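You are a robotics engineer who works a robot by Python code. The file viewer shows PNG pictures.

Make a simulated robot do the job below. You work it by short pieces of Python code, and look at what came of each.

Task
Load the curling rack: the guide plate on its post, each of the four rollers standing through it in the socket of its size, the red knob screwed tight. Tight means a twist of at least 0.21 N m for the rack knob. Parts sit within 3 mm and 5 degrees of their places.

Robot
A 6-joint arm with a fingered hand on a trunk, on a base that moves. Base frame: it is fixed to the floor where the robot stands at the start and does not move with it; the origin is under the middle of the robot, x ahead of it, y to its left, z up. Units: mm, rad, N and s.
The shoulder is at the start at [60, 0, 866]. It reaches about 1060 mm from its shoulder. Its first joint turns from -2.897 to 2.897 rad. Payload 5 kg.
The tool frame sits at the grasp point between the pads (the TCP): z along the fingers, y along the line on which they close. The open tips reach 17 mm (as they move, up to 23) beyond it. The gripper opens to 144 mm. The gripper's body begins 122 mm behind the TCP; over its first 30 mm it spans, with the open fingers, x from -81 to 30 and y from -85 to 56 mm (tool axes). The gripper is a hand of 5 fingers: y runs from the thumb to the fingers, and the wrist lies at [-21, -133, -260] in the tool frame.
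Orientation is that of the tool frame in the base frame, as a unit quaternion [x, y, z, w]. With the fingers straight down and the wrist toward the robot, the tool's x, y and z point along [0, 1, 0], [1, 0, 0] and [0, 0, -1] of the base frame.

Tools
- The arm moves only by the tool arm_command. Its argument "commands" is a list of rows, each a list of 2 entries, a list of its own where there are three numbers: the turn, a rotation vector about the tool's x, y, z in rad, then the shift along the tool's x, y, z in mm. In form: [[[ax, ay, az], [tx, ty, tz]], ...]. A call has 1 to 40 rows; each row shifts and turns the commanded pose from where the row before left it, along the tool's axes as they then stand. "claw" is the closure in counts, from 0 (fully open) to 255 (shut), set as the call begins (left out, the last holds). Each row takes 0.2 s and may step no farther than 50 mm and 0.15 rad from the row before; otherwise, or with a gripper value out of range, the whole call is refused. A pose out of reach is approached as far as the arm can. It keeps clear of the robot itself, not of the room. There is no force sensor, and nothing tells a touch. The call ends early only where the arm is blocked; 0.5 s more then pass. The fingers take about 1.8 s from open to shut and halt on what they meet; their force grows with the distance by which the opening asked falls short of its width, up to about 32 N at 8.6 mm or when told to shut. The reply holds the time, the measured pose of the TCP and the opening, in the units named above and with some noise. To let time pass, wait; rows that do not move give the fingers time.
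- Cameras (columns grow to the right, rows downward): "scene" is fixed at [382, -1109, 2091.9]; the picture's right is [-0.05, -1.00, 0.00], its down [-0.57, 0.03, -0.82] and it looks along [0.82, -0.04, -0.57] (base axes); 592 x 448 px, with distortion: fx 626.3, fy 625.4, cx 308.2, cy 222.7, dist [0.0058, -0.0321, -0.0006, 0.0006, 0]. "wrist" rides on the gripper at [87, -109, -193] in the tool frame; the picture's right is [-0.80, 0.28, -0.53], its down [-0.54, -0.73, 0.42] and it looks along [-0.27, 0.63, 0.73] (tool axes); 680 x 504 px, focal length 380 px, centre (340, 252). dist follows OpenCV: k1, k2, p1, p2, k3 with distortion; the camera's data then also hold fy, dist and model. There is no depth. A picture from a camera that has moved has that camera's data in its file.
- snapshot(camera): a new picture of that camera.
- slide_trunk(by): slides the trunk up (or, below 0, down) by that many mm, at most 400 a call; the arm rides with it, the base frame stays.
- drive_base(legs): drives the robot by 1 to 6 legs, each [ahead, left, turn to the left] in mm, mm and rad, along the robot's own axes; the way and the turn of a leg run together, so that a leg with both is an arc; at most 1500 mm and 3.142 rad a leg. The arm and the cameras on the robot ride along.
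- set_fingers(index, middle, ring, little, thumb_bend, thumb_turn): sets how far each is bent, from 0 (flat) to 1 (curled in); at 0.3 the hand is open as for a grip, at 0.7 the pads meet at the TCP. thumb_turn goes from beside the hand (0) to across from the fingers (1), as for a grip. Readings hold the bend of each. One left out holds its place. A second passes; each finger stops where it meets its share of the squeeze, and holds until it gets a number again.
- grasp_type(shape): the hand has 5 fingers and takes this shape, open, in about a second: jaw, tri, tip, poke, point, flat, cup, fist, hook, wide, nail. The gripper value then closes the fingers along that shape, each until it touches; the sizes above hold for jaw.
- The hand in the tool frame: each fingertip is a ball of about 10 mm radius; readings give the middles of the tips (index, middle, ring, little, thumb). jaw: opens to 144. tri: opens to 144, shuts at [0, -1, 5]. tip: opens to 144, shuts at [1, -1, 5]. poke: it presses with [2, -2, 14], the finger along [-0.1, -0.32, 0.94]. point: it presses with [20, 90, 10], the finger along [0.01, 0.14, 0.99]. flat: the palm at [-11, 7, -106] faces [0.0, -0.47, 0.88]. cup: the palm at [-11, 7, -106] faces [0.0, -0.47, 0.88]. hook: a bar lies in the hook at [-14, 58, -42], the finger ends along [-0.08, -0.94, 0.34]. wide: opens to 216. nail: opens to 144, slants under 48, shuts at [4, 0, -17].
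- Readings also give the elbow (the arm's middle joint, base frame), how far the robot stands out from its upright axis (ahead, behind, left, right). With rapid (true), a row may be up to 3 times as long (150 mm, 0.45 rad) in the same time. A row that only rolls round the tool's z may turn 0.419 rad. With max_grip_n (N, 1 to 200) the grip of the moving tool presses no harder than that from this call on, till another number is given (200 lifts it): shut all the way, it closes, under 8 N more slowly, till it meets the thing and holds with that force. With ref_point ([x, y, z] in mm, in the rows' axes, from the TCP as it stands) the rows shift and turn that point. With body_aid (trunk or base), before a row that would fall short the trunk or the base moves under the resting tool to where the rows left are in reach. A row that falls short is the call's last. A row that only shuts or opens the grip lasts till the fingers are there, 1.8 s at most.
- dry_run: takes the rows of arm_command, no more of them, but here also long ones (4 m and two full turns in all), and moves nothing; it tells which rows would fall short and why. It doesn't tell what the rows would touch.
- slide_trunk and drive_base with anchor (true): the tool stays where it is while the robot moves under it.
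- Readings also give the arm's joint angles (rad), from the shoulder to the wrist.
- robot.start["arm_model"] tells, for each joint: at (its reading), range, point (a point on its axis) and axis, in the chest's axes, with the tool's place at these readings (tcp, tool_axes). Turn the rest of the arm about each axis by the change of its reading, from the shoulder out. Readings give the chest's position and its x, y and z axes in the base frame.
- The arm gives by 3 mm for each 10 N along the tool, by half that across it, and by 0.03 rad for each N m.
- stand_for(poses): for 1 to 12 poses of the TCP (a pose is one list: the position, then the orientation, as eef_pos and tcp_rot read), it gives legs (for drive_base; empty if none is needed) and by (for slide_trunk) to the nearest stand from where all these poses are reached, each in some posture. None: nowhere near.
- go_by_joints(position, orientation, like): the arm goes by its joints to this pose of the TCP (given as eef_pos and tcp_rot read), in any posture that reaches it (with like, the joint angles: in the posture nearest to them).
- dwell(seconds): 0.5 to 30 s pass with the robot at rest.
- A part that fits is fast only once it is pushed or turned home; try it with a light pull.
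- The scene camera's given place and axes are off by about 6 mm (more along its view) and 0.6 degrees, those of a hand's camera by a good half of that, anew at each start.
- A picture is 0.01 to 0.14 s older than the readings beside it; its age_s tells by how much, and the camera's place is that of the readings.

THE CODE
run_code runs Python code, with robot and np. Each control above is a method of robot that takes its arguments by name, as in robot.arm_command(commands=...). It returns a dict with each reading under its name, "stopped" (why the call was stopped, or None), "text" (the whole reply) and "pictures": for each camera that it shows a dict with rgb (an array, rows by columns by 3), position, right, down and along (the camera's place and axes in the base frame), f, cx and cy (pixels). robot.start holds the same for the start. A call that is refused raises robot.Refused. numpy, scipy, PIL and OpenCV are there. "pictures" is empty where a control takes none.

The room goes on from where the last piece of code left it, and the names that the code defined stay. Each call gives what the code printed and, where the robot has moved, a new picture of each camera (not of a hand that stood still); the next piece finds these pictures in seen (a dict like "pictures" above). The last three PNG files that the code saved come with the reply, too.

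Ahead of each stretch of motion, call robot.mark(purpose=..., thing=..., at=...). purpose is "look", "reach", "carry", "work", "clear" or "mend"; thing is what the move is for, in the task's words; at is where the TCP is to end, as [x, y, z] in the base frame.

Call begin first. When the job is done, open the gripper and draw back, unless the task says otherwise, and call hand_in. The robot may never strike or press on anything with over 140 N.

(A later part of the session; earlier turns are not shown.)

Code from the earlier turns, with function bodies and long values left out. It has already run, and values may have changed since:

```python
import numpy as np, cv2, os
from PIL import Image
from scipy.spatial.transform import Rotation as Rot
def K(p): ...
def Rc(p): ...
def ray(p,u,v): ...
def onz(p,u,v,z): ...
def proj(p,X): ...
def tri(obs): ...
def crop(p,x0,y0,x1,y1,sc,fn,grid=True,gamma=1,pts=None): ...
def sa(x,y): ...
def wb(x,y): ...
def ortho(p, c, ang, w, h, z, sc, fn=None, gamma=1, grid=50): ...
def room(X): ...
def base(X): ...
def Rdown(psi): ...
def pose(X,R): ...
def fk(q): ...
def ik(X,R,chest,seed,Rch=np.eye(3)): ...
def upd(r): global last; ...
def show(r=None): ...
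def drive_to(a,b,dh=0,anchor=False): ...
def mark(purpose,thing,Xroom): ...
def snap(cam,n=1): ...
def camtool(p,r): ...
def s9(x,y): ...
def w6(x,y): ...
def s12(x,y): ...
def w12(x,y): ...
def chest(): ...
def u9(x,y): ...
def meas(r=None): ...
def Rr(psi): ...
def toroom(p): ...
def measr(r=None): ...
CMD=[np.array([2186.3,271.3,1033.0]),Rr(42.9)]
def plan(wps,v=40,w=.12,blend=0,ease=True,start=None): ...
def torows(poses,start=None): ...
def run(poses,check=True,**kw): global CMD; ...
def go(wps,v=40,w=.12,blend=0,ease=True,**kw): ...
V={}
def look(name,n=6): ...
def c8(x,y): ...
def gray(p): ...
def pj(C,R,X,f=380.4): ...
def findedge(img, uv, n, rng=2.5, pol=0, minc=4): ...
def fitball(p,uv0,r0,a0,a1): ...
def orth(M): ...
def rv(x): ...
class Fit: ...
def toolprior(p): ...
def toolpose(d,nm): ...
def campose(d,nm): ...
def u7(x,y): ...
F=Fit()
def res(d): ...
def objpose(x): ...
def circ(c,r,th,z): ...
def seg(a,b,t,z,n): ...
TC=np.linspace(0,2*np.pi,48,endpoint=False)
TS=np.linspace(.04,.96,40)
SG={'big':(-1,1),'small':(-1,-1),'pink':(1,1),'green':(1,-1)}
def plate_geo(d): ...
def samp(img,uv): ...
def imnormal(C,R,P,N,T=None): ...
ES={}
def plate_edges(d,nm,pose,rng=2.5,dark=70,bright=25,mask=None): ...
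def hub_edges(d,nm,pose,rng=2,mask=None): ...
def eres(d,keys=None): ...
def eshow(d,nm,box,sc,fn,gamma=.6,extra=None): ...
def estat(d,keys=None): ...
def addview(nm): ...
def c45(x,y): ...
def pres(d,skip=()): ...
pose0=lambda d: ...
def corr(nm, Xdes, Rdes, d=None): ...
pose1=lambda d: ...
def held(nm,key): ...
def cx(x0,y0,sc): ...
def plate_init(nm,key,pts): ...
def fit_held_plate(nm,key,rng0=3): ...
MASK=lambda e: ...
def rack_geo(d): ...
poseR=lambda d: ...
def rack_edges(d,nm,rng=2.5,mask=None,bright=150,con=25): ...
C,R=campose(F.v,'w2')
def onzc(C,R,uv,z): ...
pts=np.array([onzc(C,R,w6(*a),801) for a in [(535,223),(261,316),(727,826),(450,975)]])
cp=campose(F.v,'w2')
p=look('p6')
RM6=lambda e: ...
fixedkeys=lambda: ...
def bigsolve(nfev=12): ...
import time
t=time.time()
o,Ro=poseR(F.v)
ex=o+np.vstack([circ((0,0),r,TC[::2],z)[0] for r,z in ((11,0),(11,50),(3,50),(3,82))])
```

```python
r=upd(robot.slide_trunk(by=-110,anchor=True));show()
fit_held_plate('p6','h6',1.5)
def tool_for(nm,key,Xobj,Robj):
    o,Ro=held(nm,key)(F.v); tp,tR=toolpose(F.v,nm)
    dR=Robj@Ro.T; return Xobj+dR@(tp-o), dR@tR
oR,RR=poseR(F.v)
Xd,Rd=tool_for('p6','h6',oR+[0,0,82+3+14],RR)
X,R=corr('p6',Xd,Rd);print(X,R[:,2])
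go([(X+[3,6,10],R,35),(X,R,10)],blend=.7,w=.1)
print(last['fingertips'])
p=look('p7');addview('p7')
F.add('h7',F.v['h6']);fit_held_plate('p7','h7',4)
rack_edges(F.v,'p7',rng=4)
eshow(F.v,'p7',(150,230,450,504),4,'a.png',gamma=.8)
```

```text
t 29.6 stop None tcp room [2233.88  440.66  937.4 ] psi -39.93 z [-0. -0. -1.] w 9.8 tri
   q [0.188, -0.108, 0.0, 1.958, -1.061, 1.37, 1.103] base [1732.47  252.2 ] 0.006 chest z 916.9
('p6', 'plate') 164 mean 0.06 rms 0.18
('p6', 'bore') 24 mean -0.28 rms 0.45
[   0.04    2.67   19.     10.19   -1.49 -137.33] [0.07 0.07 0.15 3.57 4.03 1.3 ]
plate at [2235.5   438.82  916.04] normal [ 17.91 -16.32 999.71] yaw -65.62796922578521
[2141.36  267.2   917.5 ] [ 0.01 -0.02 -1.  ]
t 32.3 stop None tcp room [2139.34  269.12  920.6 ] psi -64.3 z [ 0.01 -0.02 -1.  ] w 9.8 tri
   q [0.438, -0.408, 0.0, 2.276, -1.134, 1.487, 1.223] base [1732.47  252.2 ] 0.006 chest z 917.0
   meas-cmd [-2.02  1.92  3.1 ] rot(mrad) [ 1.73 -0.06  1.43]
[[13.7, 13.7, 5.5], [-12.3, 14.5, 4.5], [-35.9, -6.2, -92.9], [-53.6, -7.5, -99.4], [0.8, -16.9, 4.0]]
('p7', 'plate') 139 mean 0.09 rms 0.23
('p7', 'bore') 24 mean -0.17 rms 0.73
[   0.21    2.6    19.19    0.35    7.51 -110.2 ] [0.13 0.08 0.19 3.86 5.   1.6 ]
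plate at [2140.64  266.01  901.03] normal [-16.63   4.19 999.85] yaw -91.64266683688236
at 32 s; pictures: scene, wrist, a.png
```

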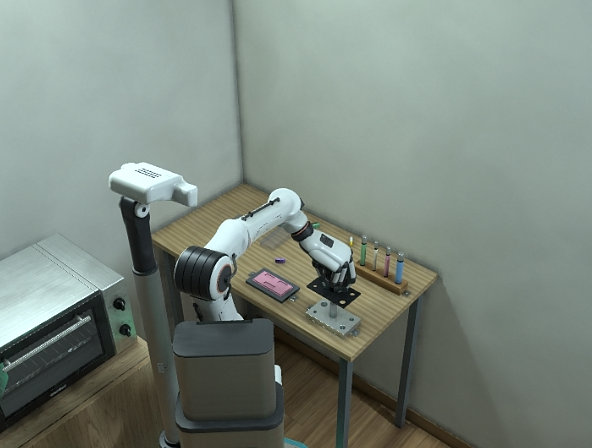

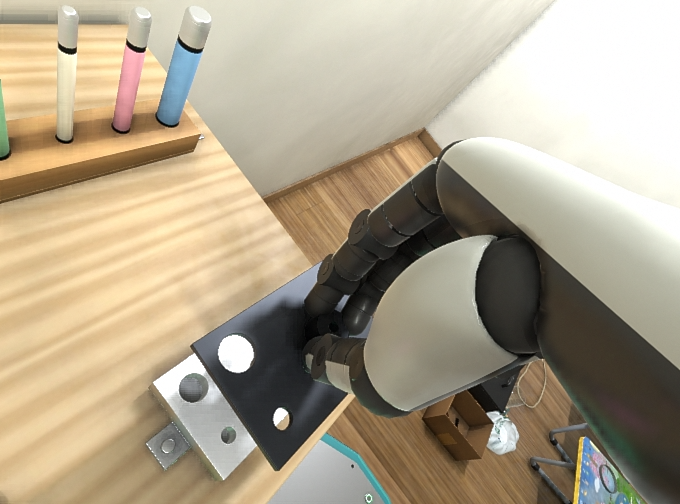

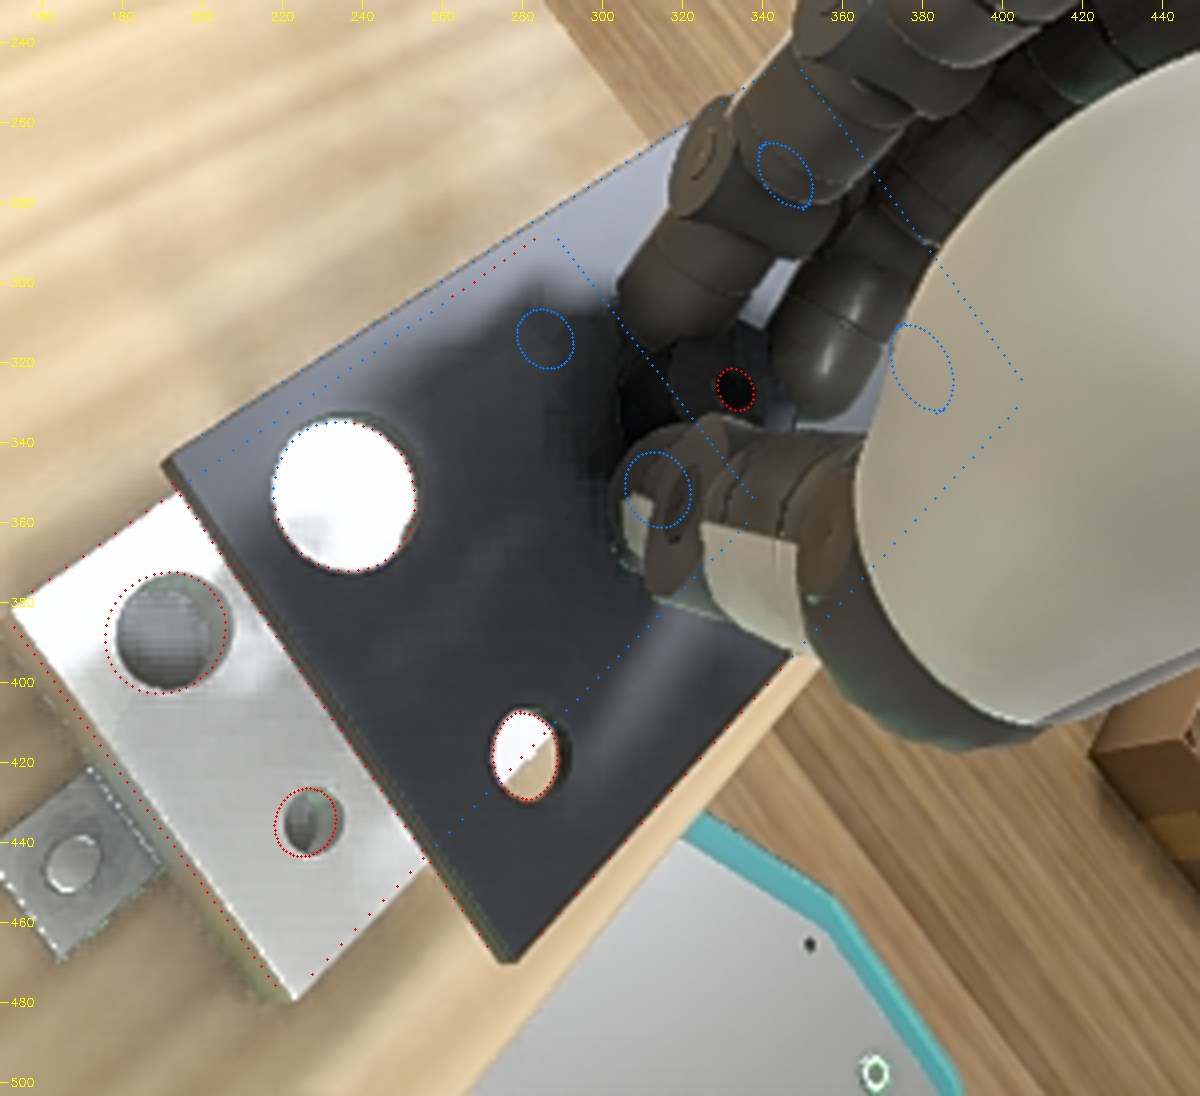

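```python
def plate_edges(d,nm,pose,rng=2.5,dark=200,bright=25,mask=None,ch=0):
    C,R=campose(d,nm); o,Ro=pose(d); P,N=plate_geo(d); Cl=Ro.T@(C-o)
    low=(((Cl-P)*N).sum(1)>0)*1.
    def g(d,low=low):
        o,Ro=pose(d); P,N=plate_geo(d); P=P-np.outer(low*d['pl_dim'][2],[0,0,1]); return o+P@Ro.T
    uv,n=imnormal(C,R,g(d),N@Ro.T); img=V[nm]['rgbf'][...,ch]
    e,ok,b=findedge(img,uv,n,rng,1,8)
    ins=samp(img,e-1.5*n); out=samp(img,e+1.5*n); ok&=(ins<dark)&(out>ins+bright)
    if mask is not None: ok&=mask(e)
    ES[(nm,'plate')]=dict(nm=nm,g=g,e=e,n=n,ok=ok,sig=.35,bias='b_pl')
def notplate(nm,pose,m=2.5):
    o,Ro=pose(F.v); P=np.array([[sx*70,sy*40,z] for sx in(-1,1) for sy in (-1,1) for z in (0,-3)])@Ro.T+o
    h=cv2.convexHull(pj(*campose(F.v,nm),P).astype(np.float32))
    return lambda e:np.array([cv2.pointPolygonTest(h,(float(u),float(v)),True)<-m for u,v in e])
MASK=lambda e:((e[:,0]<300)|((e[:,0]<318)&(e[:,1]<275))|((e[:,1]>397)&(e[:,0]<345)))
def fit_pr(nm,key,rng0=4,bore=False):
    for it in range(4):
        rg=rng0 if it==0 else 2 if it==1 else 1.2
        plate_edges(F.v,nm,held(nm,key),rng=rg,mask=MASK)
        ks=[(nm,'plate')]
        if bore: hub_edges(F.v,nm,held(nm,key));ks.append((nm,'bore'))
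        else: ES.pop((nm,'bore'),None)
        F.solve(lambda d:eres(d,ks),free=[key]); sdp=F.sd[key]
        rack_edges(F.v,nm,rng=rg,mask=notplate(nm,held(nm,key)),bright=110,con=20)
        F.solve(lambda d:eres(d,[(nm,'rack')]),free=['v_'+nm])
    estat(F.v,ks+[(nm,'rack')]); print('held',F.v[key],sdp,'view',F.v['v_'+nm],F.sd['v_'+nm])
    o,Ro=held(nm,key)(F.v); oR,RR=poseR(F.v)
    print('bore bottom rel rack',o-3*Ro[:,2]-oR,'normal',Ro[:,2]*1000,'yaw err',np.degrees(np.arctan2(Ro[1,0],Ro[0,0]))-F.v['rack'][3])
    tp,tR=toolpose(F.v,nm); print('tool - cmd',tp-V[nm]['cmd'][0],1000*Rot.from_matrix(tR@V[nm]['cmd'][1].T).as_rotvec())
fit_pr('p7','h7')
o,Ro=held('p7','h7')(F.v);ex=o+np.vstack([circ((0,0),r,TC[::2],z)[0] for r,z in ((12,0),(12,16.9),(3.3,16.9))])@Ro.T
eshow(F.v,'p7',(140,250,380,490),5,'a.png',gamma=.6,extra=ex)
crop(V['p7'],295,290,375,370,12,'b.png',gamma=.35)
```

```text
('p7', 'plate') 180 mean 0.11 rms 0.21
('p7', 'rack') 153 mean 0.05 rms 0.20
held [   0.52    2.47   18.35   -2.62    7.96 -111.19] [0.06 0.06 0.23 4.72 3.98 1.01] view [ 0.84  1.02 -1.01  0.42  0.09  1.42] [0.14 0.15 0.29 1.17 1.15 0.84]
bore bottom rel rack [ 0.58  2.38 98.25] normal [-18.36   6.11 999.81] yaw err -1.508625837401624
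tool - cmd [-1.4   2.45  1.64] [ 2.3  -0.17  2.67]
at 32 s; pictures: a.png, b.png
```

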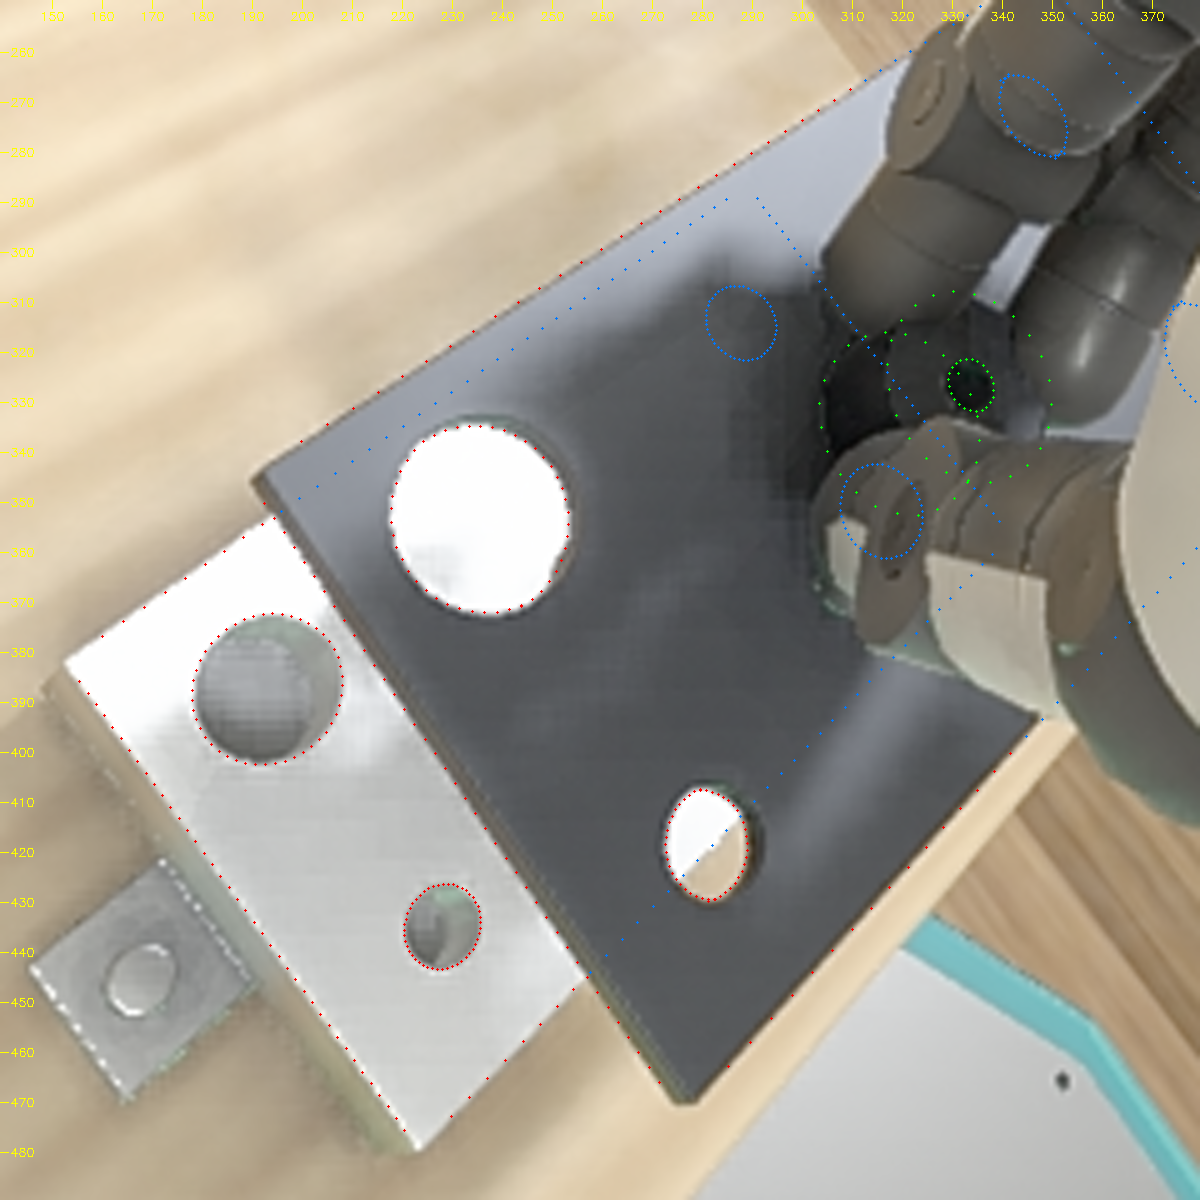

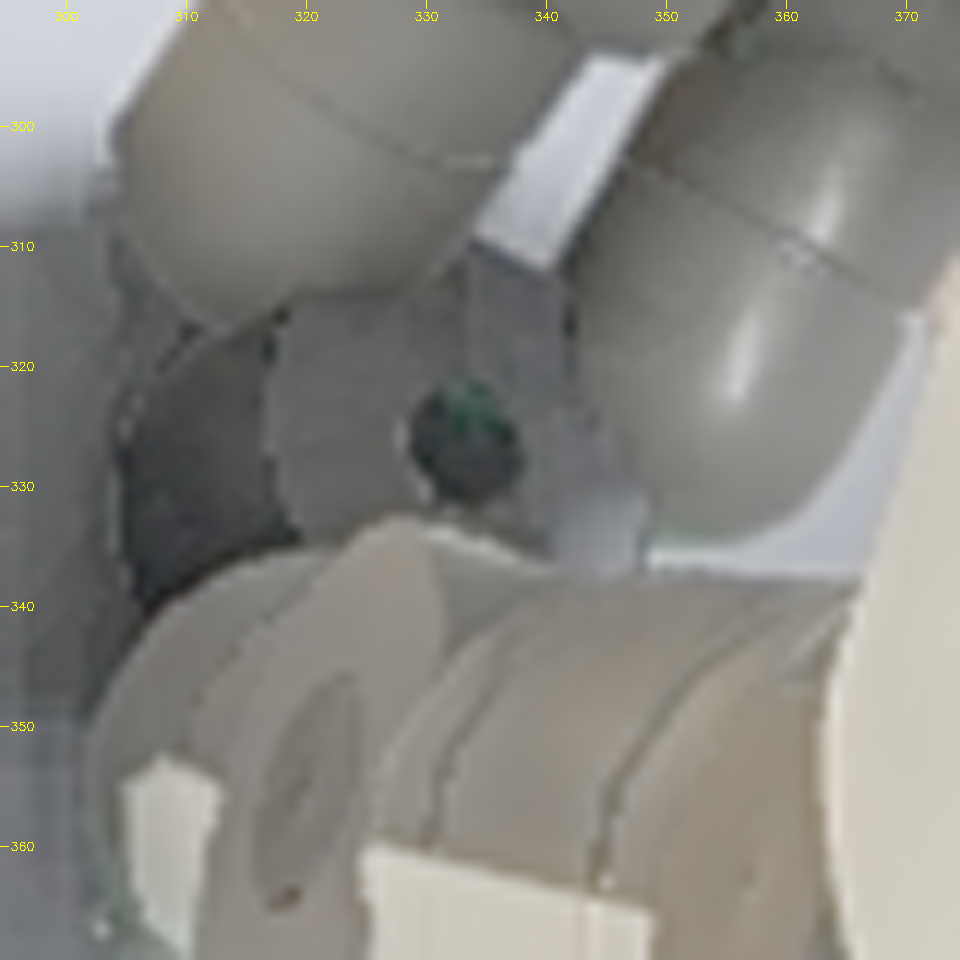

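```python
def hub_edges(d,nm,pose,rng=1.5,mask=None):
    C,R=campose(d,nm); o,Ro=pose(d)
    def g(d):
        o,Ro=pose(d); return o+circ((0,0),d['hub'][2],TC[::2],d['hub'][1])[0]@Ro.T
    uv,n=imnormal(C,R,g(d),circ((0,0),1,TC[::2],0)[1]@Ro.T); e,ok,b=findedge(40*np.log(gray(V[nm])+5),uv,n,rng,1,5)
    if mask is not None: ok&=mask(e)
    ES[(nm,'bore')]=dict(nm=nm,g=g,e=e,n=n,ok=ok,sig=.4)
F.pri['h7']=(np.array([0,2,18.5,5,0,-110.]),np.array([5,5,5,5,5,100.]))
fit_pr('p7','h7',2,bore=True)
oR,RR=poseR(F.v)
Xd,Rd=tool_for('p7','h7',oR+[0,0,82+3+3],RR)
X,R=corr('p7',Xd,Rd);print(X-CMD[0])
go([(X+[0,0,4],R,5),(X,R,3)])
def lookp(nm,key,prev):
    look(nm);addview(nm);F.add(key,F.v[prev]);F.pri[key]=(F.v[prev].copy(),np.array([5,5,5,5,5,100.]))
    fit_pr(nm,key,4,bore=True);print(last['fingertips'])
    eshow(F.v,nm,(140,250,380,490),4,'a.png',gamma=.6)
lookp('p8','h8','h7')
```

```text
('p7', 'plate') 180 mean 0.11 rms 0.22
('p7', 'bore') 24 mean 0.03 rms 0.38
('p7', 'rack') 153 mean 0.05 rms 0.20
held [   0.51    2.48   18.65    3.07    6.49 -110.5 ] [0.05 0.05 0.15 2.85 2.88 0.94] view [ 0.84  1.02 -1.01  0.42  0.09  1.42] [0.14 0.15 0.29 1.17 1.15 0.84]
bore bottom rel rack [ 0.56  2.37 97.95] normal [-14.33   1.86 999.9 ] yaw err -1.5482452825929727
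tool - cmd [-1.4   2.45  1.64] [ 2.3  -0.17  2.67]
[ -0.31  -2.45 -12.92]
t 33.8 stop None tcp room [2140.04  264.21  906.2 ] psi -62.9 z [ 0.   -0.02 -1.  ] w 10.0 tri
   q [0.456, -0.403, 0.0, 2.302, -1.117, 1.435, 1.223] base [1732.47  252.2 ] 0.006 chest z 917.0
   meas-cmd [-1.01 -0.54  1.62] rot(mrad) [ 0.43 -4.22 -1.33]
('p8', 'plate') 181 mean 0.09 rms 0.18
('p8', 'bore') 23 mean -0.28 rms 0.44
('p8', 'rack') 151 mean 0.06 rms 0.21
held [  0.01   1.89  18.87  -0.24  15.17 -18.01] [0.05 0.05 0.14 2.81 2.82 0.91] view [ 0.4   2.37 -0.21  0.78  0.08  1.  ] [0.13 0.14 0.28 1.17 1.16 0.83]
bore bottom rel rack [ 0.02 -0.31 84.62] normal [-13.94   0.07 999.9 ] yaw err -5.419703045978338
tool - cmd [-0.77  1.87  1.48] [ 1.26 -3.59  0.41]
[[10.4, 14.6, 5.9], [-12.4, 13.6, 4.8], [-35.9, -6.2, -92.9], [-53.6, -7.5, -99.4], [1.8, -17.9, 4.0]]
at 34 s; pictures: scene, wrist, a.png
```

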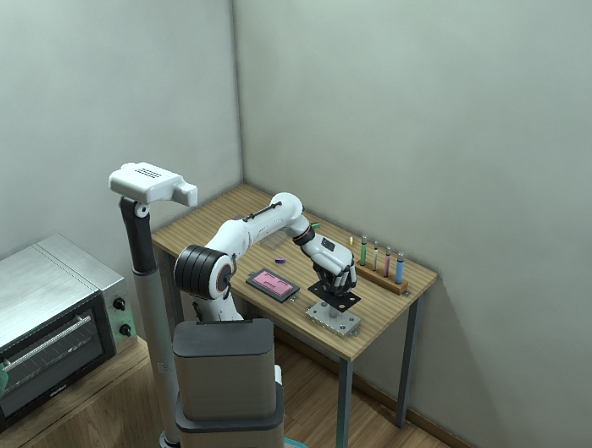

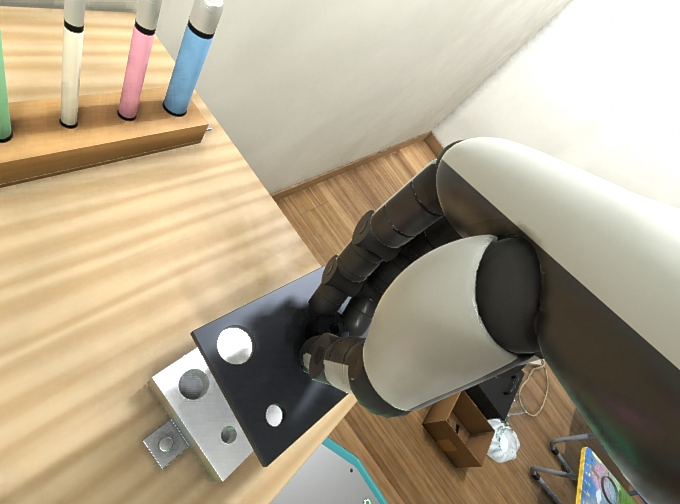

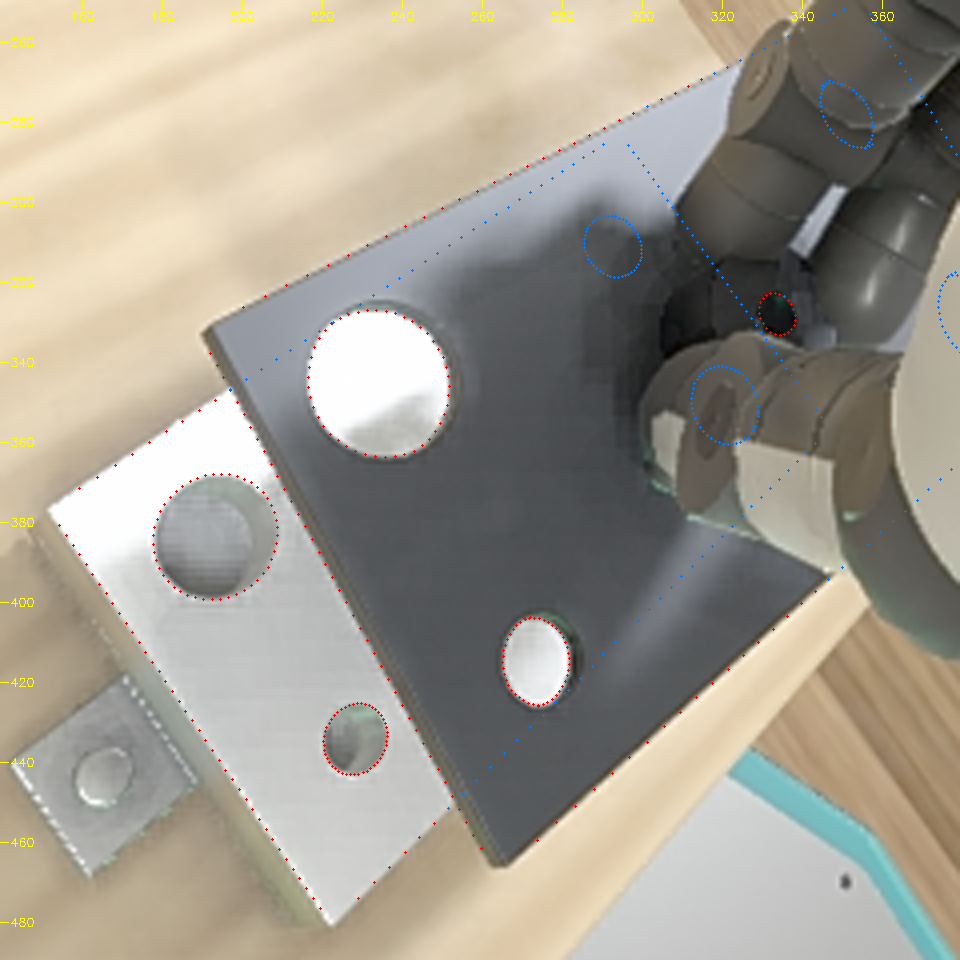

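```python
go([(CMD[0]+[0,0.3,-2],None,2),(CMD[0]+[0,0.3,-11],None,2.5)],ease=False)
lookp('p9','h9','h8')
```

```text
t 35.2 stop None tcp room [2139.49  266.14  895.  ] psi -62.9 z [ 0.   -0.02 -1.  ] w 9.0 tri
   q [0.454, -0.393, 0.0, 2.323, -1.115, 1.407, 1.258] base [1732.47  252.2 ] 0.006 chest z 917.0
   meas-cmd [-1.56  1.09  1.42] rot(mrad) [-2.35 -3.72 -1.33]
('p9', 'plate') 27 mean 0.29 rms 0.52
('p9', 'bore') 24 mean 0.21 rms 0.49
('p9', 'rack') 114 mean 0.07 rms 0.21
held [ 0.99  0.17 14.98  3.23 13.24 -6.83] [0.13 0.19 0.3  4.77 4.45 2.13] view [0.15 1.55 0.21 0.47 0.33 1.37] [0.12 0.13 0.31 1.18 1.16 0.86]
bore bottom rel rack [-0.11  2.68 77.2 ] normal [-11.71  -0.3  999.93] yaw err -6.011720508100922
tool - cmd [-0.99  2.54  1.21] [-0.48 -4.5   1.3 ]
[[13.8, 12.5, 6.0], [-12.3, 15.9, 5.7], [-35.9, -6.2, -92.9], [-53.6, -7.5, -99.4], [-2.6, -17.3, 4.2]]
at 35 s; pictures: scene, wrist, a.png
```

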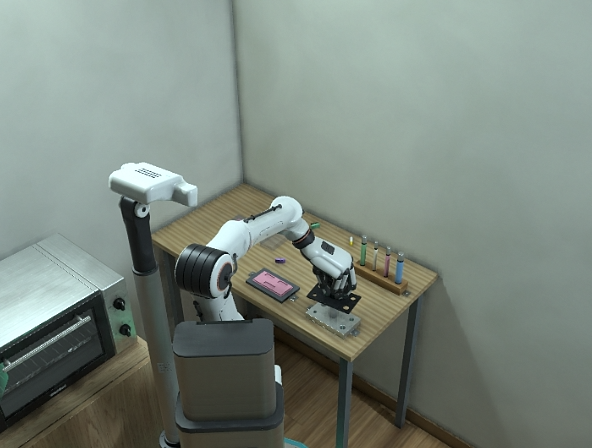

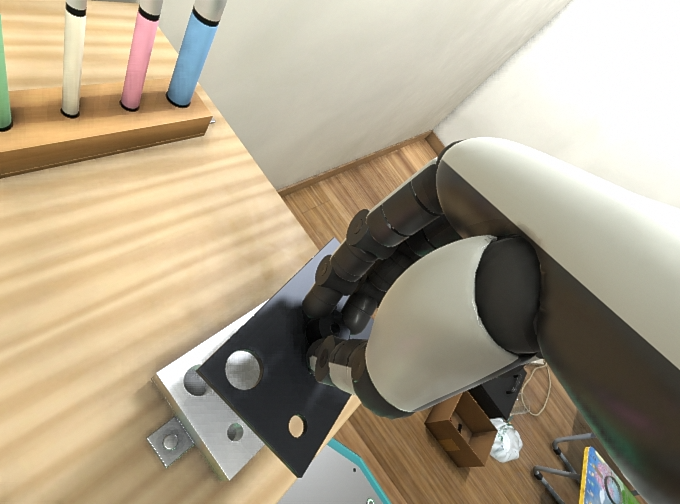

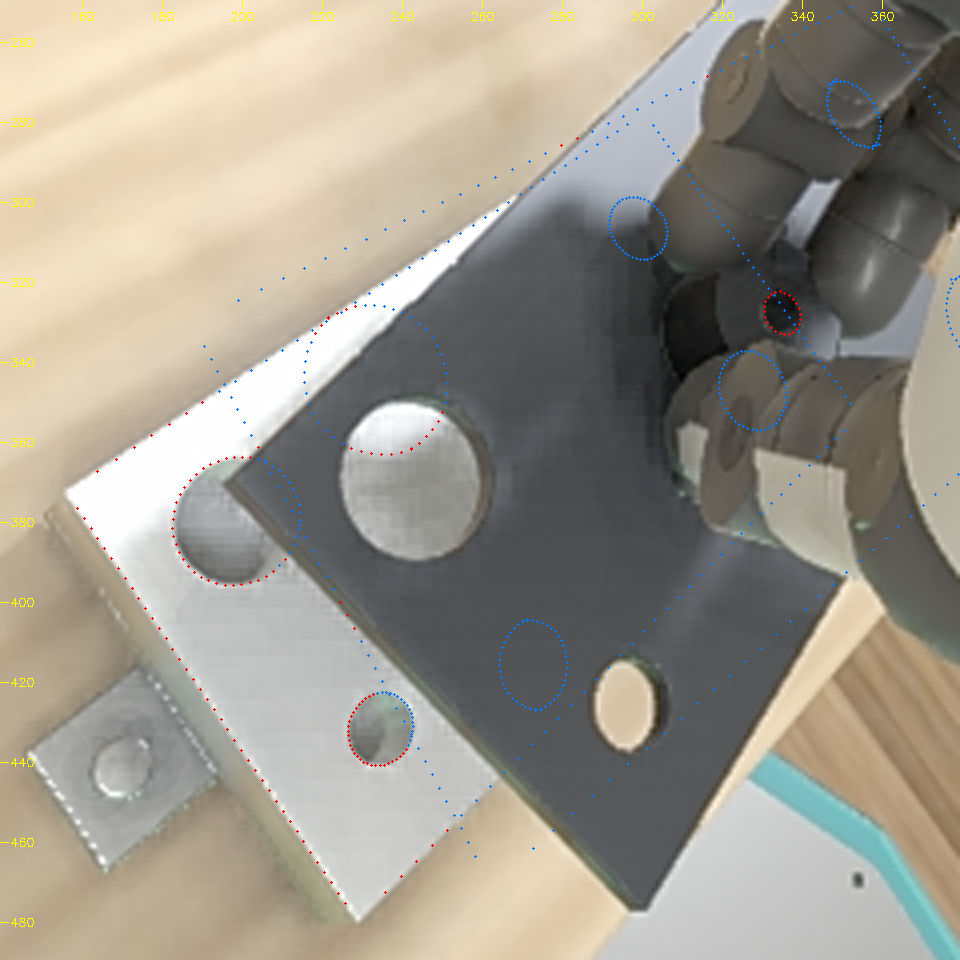

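```python
def yaw_scan(nm,key):
    img=V[nm]['rgbf'][...,0]; best=[]; x0=F.v[key].copy(); C,R=campose(F.v,nm); P,N=plate_geo(F.v)
    for yw in np.arange(-700,700,8):
        F.v[key]=np.r_[x0[:5],yw]; o,Ro=held(nm,key)(F.v); uv,n=imnormal(C,R,o+P@Ro.T,N@Ro.T); m=MASK(uv)
        best.append((np.clip(samp(img,uv+3*n)-samp(img,uv-3*n),-50,80)[m].sum(),yw))
    F.v[key]=np.r_[x0[:5],max(best)[1]]
F.v['h9']=F.v['h8'].copy();yaw_scan('p9','h9');F.pri['h9']=(F.v['h9'].copy(),np.array([5,5,5,15,15,100.]))
fit_pr('p9','h9',4,bore=True)
eshow(F.v,'p9',(140,230,380,490),4,'a.png',gamma=.6)
```

```text
('p9', 'plate') 185 mean 0.06 rms 0.23
('p9', 'bore') 24 mean 0.09 rms 0.46
('p9', 'rack') 150 mean 0.07 rms 0.19
held [  -0.31    2.49   18.94   -0.48   38.69 -276.44] [0.05 0.06 0.16 3.18 2.82 0.82] view [0.1  1.53 0.11 0.61 0.16 0.88] [0.12 0.13 0.25 1.18 1.15 0.77]
bore bottom rel rack [-0.19 -0.03 73.2 ] normal [-30.45 -12.94 999.45] yaw err 9.435005023128369
tool - cmd [-1.04  2.52  1.11] [-0.35 -4.67  0.8 ]
at 35 s; pictures: a.png
```

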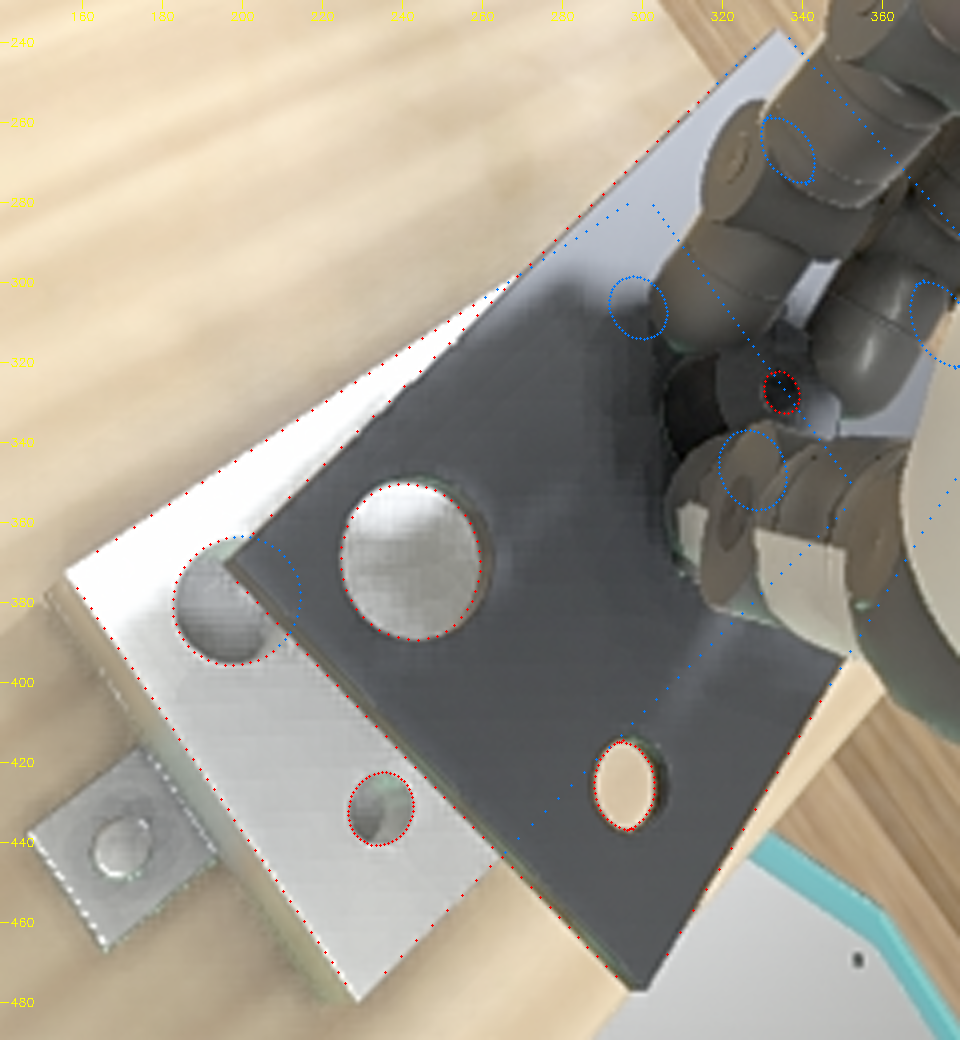

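```python
o,Ro=held('p9','h9')(F.v)
dR=rv([-0.005,0.015,0])
X=o+dR@(CMD[0]-o)+[0.1,0,-22.7]
go([(X,dR@CMD[1],4)],max_grip_n=8)
def lookp(nm,key,prev):
    look(nm);addview(nm);F.add(key,F.v[prev]);yaw_scan(nm,key);F.pri[key]=(F.v[key].copy(),np.array([5,5,5,15,15,100.]))
    fit_pr(nm,key,4,bore=False);print(last['fingertips'])
    eshow(F.v,nm,(140,230,380,490),4,'a.png',gamma=.6)
lookp('p10','h10','h9')
```

```text
t 37.0 stop None tcp room [2139.2   266.01  872.8 ] psi -62.78 z [-0.02 -0.03 -1.  ] w 11.2 tri
   q [0.456, -0.356, 0.0, 2.347, -1.112, 1.368, 1.299] base [1732.47  252.2 ] 0.006 chest z 917.1
   meas-cmd [-2.22  0.87  1.93] rot(mrad) [-0.57  3.43  0.44]
('p10', 'plate') 177 mean 0.09 rms 0.26
('p10', 'rack') 109 mean 0.03 rms 0.13
held [  -0.07    1.77   19.44   -6.35   24.9  -178.49] [0.07 0.06 0.25 4.63 3.44 0.97] view [ 0.68  1.5  -0.35  0.25 -0.04 -0.13] [0.09 0.11 0.27 1.19 1.16 0.78]
bore bottom rel rack [-0.47 -0.01 50.75] normal [ -1.86   5.16 999.98] yaw err 3.784128320204985
tool - cmd [-1.05  1.86  1.89] [0.22 2.59 0.35]
[[13.2, 13.0, 6.3], [-12.9, 15.4, 4.7], [-35.9, -6.2, -92.9], [-53.6, -7.5, -99.4], [-0.1, -19.0, 4.1]]
at 37 s; pictures: scene, wrist, a.png
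```

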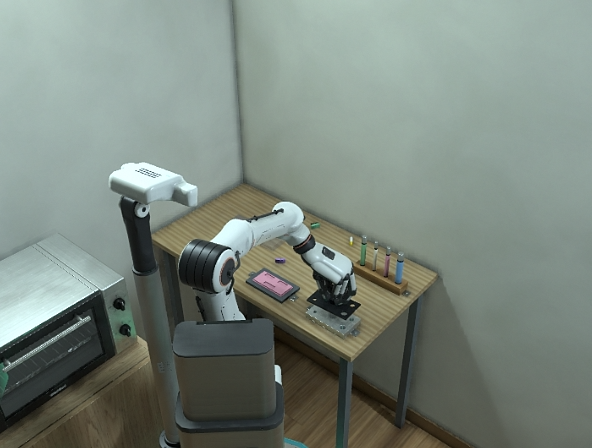

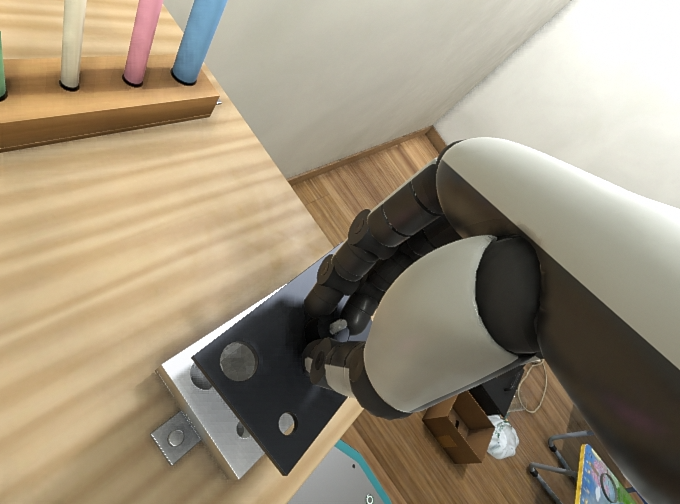

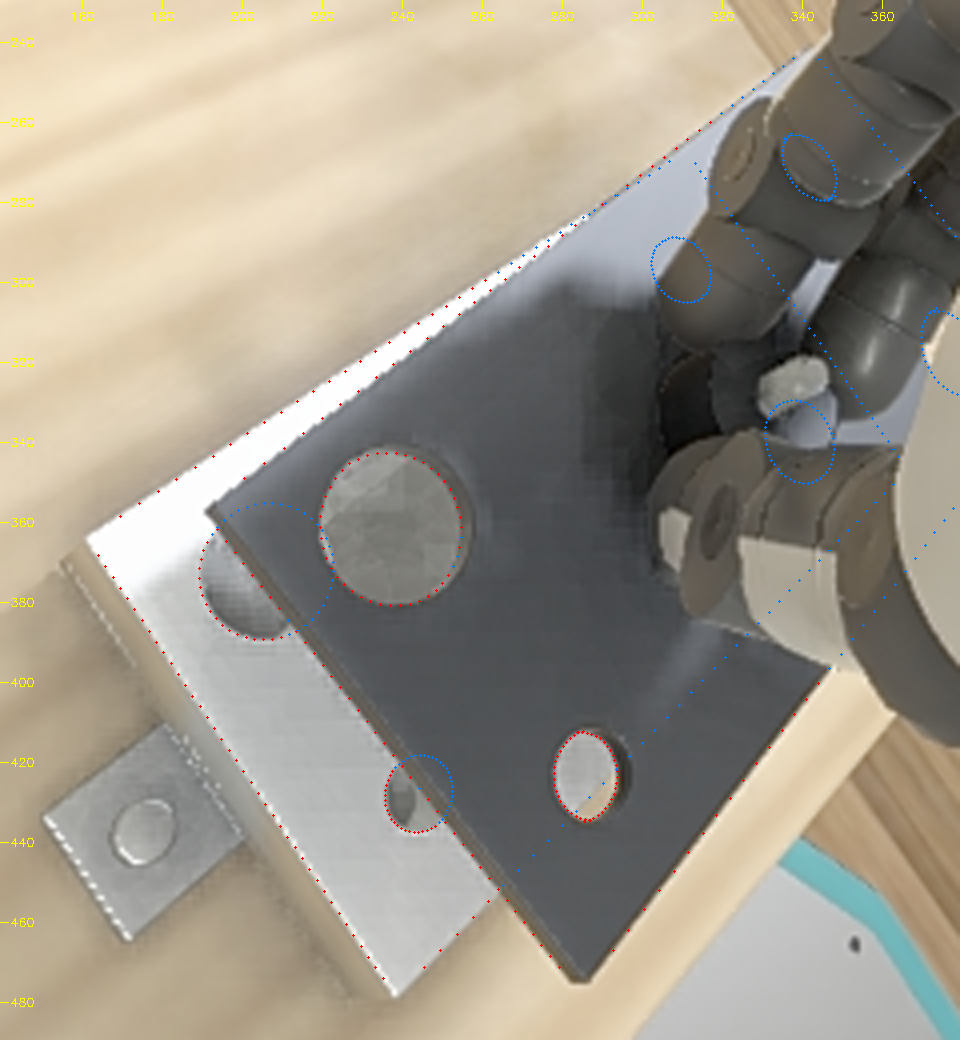

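```python
def turn_about(c,deg,dz=0,dxy=(0,0)):
    dR=rv([0,0,np.radians(deg)]); return (c+dR@(CMD[0]-c)+[dxy[0],dxy[1],dz],dR@CMD[1])
o,Ro=held('p10','h10')(F.v); c=o-(toolpose(F.v,'p10')[0]-CMD[0])
X,R=turn_about(c,-3.8,-1.3,(0.3,0))
go([(X,R)],w=.02,max_grip_n=4)
lookp('p11','h11','h10')
```

```text
t 38.5 stop None tcp room [2140.03  267.04  872.9 ] psi -66.72 z [-0.02 -0.02 -1.  ] w 11.0 tri
   q [0.45, -0.328, 0.0, 2.325, -1.119, 1.412, 1.34] base [1732.47  252.2 ] 0.006 chest z 917.2
   meas-cmd [-1.83  1.88  3.33] rot(mrad) [ 2.73  0.37 -1.97]
('p11', 'plate') 175 mean 0.06 rms 0.23
('p11', 'rack') 121 mean -0.00 rms 0.15
held [  -1.07    1.86   19.7    -9.74   16.25 -198.44] [0.06 0.06 0.25 4.81 3.29 0.89] view [ 1.5   1.64 -0.3   0.33  0.05  0.39] [0.09 0.12 0.3  1.19 1.15 0.65]
bore bottom rel rack [-0.66 -0.19 50.74] normal [  2.07   8.58 999.96] yaw err 1.071446333445607
tool - cmd [-0.69  2.09  3.41] [ 4.02 -0.05 -0.58]
[[12.3, 13.9, 5.2], [-13.2, 16.0, 6.5], [-35.8, -6.6, -89.8], [-52.1, -8.4, -97.0], [-1.6, -20.0, 3.7]]
at 39 s; pictures: scene, wrist, a.png
```

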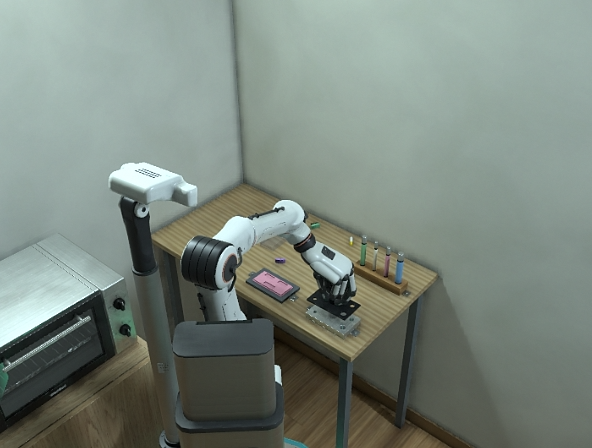

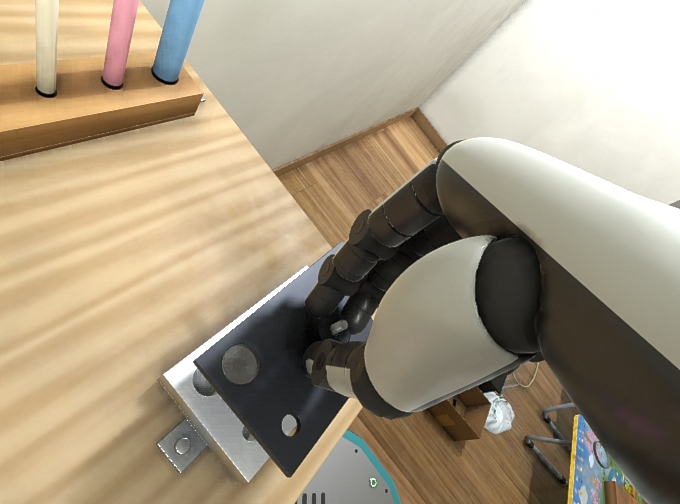

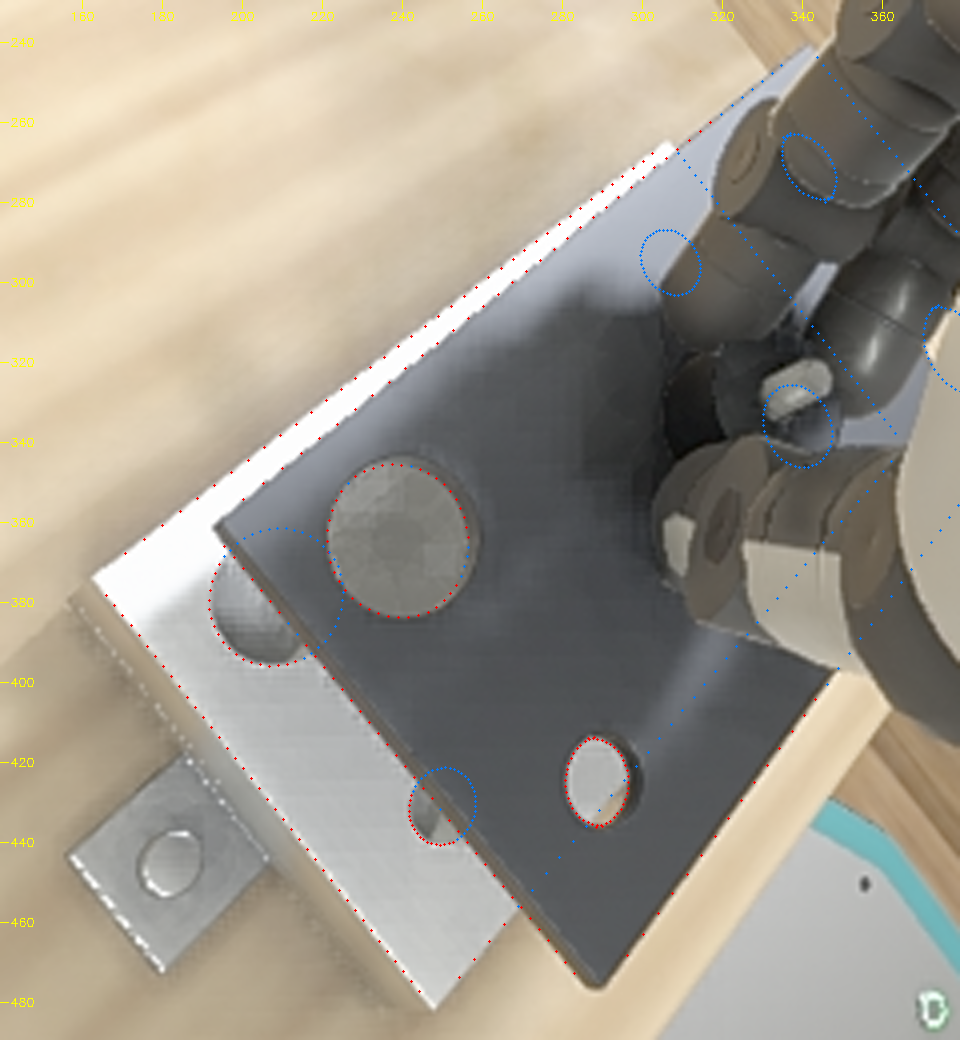

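```python
o,Ro=held('p11','h11')(F.v); c=o-(toolpose(F.v,'p11')[0]-CMD[0])
X,R=turn_about(c,-1.1,0,(0.2,0))
go([(X,R)],w=.01)
lookp('p12','h12','h11')
```

```text
t 39.5 stop None tcp room [2140.03  267.04  872.9 ] psi -67.52 z [-0.02 -0.02 -1.  ] w 11.0 tri
   q [0.449, -0.318, 0.0, 2.316, -1.121, 1.428, 1.346] base [1732.47  252.2 ] 0.006 chest z 917.1
   meas-cmd [-2.08  1.89  3.33] rot(mrad) [-1.23  2.48  3.11]
('p12', 'plate') 171 mean 0.07 rms 0.22
('p12', 'rack') 121 mean -0.01 rms 0.14
held [  -1.01    1.84   19.73  -11.55   20.7  -204.4 ] [0.06 0.06 0.26 4.85 3.27 0.92] view [0.88 0.99 0.42 0.33 0.37 2.47] [0.09 0.12 0.3  1.18 1.15 0.65]
bore bottom rel rack [-0.71 -0.08 50.97] normal [  0.84  10.78 999.94] yaw err 0.5969716250844499
tool - cmd [-0.94  2.23  3.68] [1.22 3.24 4.29]
[[12.3, 13.9, 5.2], [-13.2, 16.0, 6.5], [-35.8, -6.6, -89.8], [-51.9, -9.8, -96.5], [-1.6, -20.0, 3.7]]
at 39 s; pictures: scene, wrist, a.png
```

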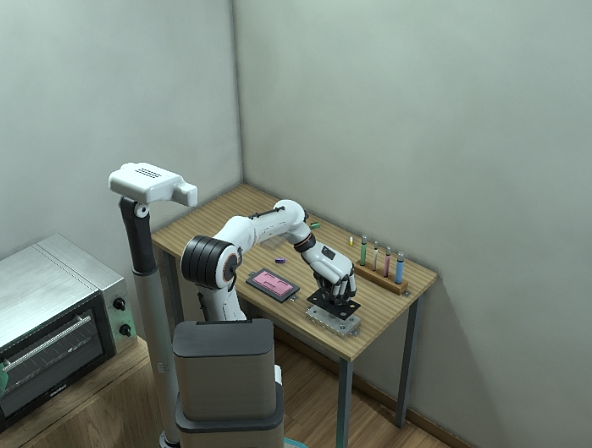

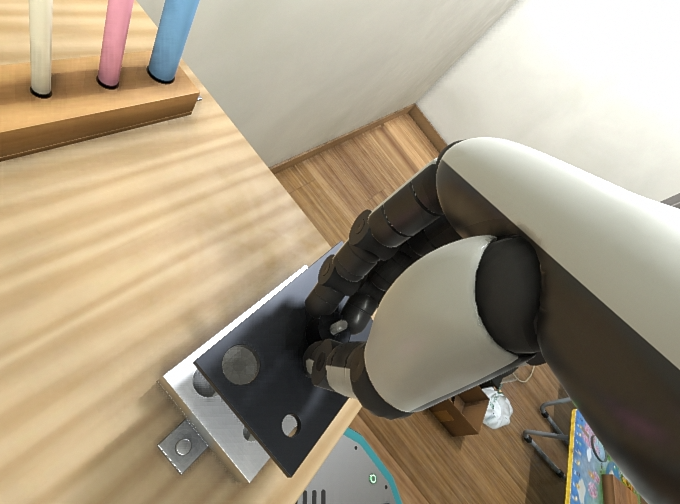

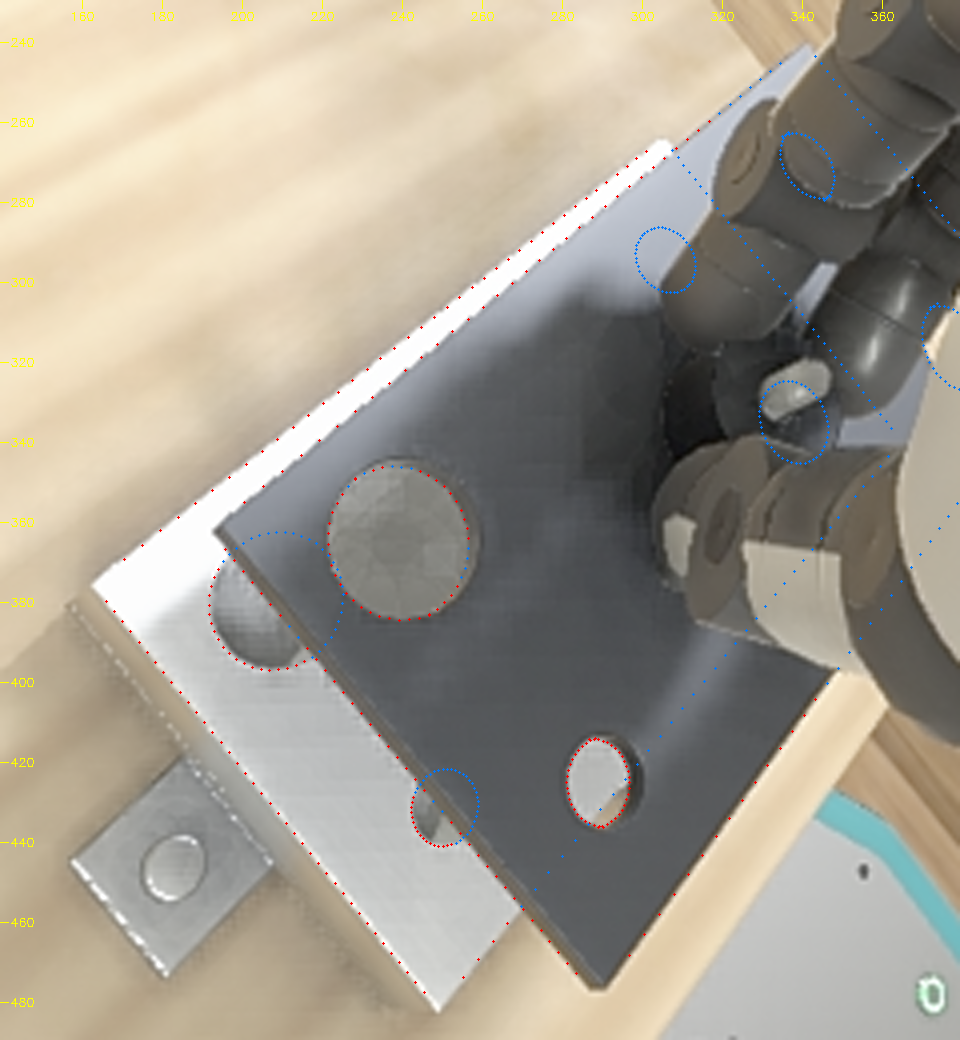

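```python
o,Ro=held('p12','h12')(F.v); c=o-(toolpose(F.v,'p12')[0]-CMD[0])
X,R=turn_about(c,-0.6,2.0,(0.2,0))
go([(X,R)],w=.01)
mark('clear','guide plate',CMD[0]+[0,0,80])
run([tuple(CMD)],claw=185)
lookp('p13','h13','h12')
```

```text
t 40.1 stop None tcp room [2140.02  266.9   873.1 ] psi -68.22 z [-0.03 -0.02 -1.  ] w 10.9 tri
   q [0.45, -0.314, 0.0, 2.313, -1.121, 1.436, 1.349] base [1732.47  252.2 ] 0.006 chest z 917.0
   meas-cmd [-2.31  1.76  1.53] rot(mrad) [2.05 4.47 1.37]
t 41.8 stop None tcp room [2140.1  267.1  873. ] psi -68.11 z [-0.02 -0.02 -1.  ] w 39.7 tri
   q [0.449, -0.314, 0.0, 2.313, -1.122, 1.436, 1.351] base [1732.47  252.2 ] 0.006 chest z 917.1
   meas-cmd [-2.23  1.97  1.43] rot(mrad) [0.37 3.44 3.36]
('p13', 'plate') 170 mean 0.06 rms 0.25
('p13', 'rack') 122 mean 0.01 rms 0.14
held [  -0.92    1.87   19.7    -8.7    20.75 -209.59] [0.06 0.06 0.29 5.   3.54 0.95] view [0.84 0.67 0.23 0.15 0.3  0.39] [0.09 0.12 0.3  1.18 1.15 0.65]
bore bottom rel rack [-0.63 -0.2  50.69] normal [  3.12   7.95 999.96] yaw err 0.26371977341038644
tool - cmd [-1.13  2.08  1.36] [1.47 4.03 3.79]
[[11.6, 30.5, 6.1], [-12.7, 30.1, 5.4], [-35.0, -7.8, -80.8], [-51.4, -11.7, -89.0], [0.6, -32.0, 3.4]]
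at 42 s; pictures: scene, wrist, a.png
```

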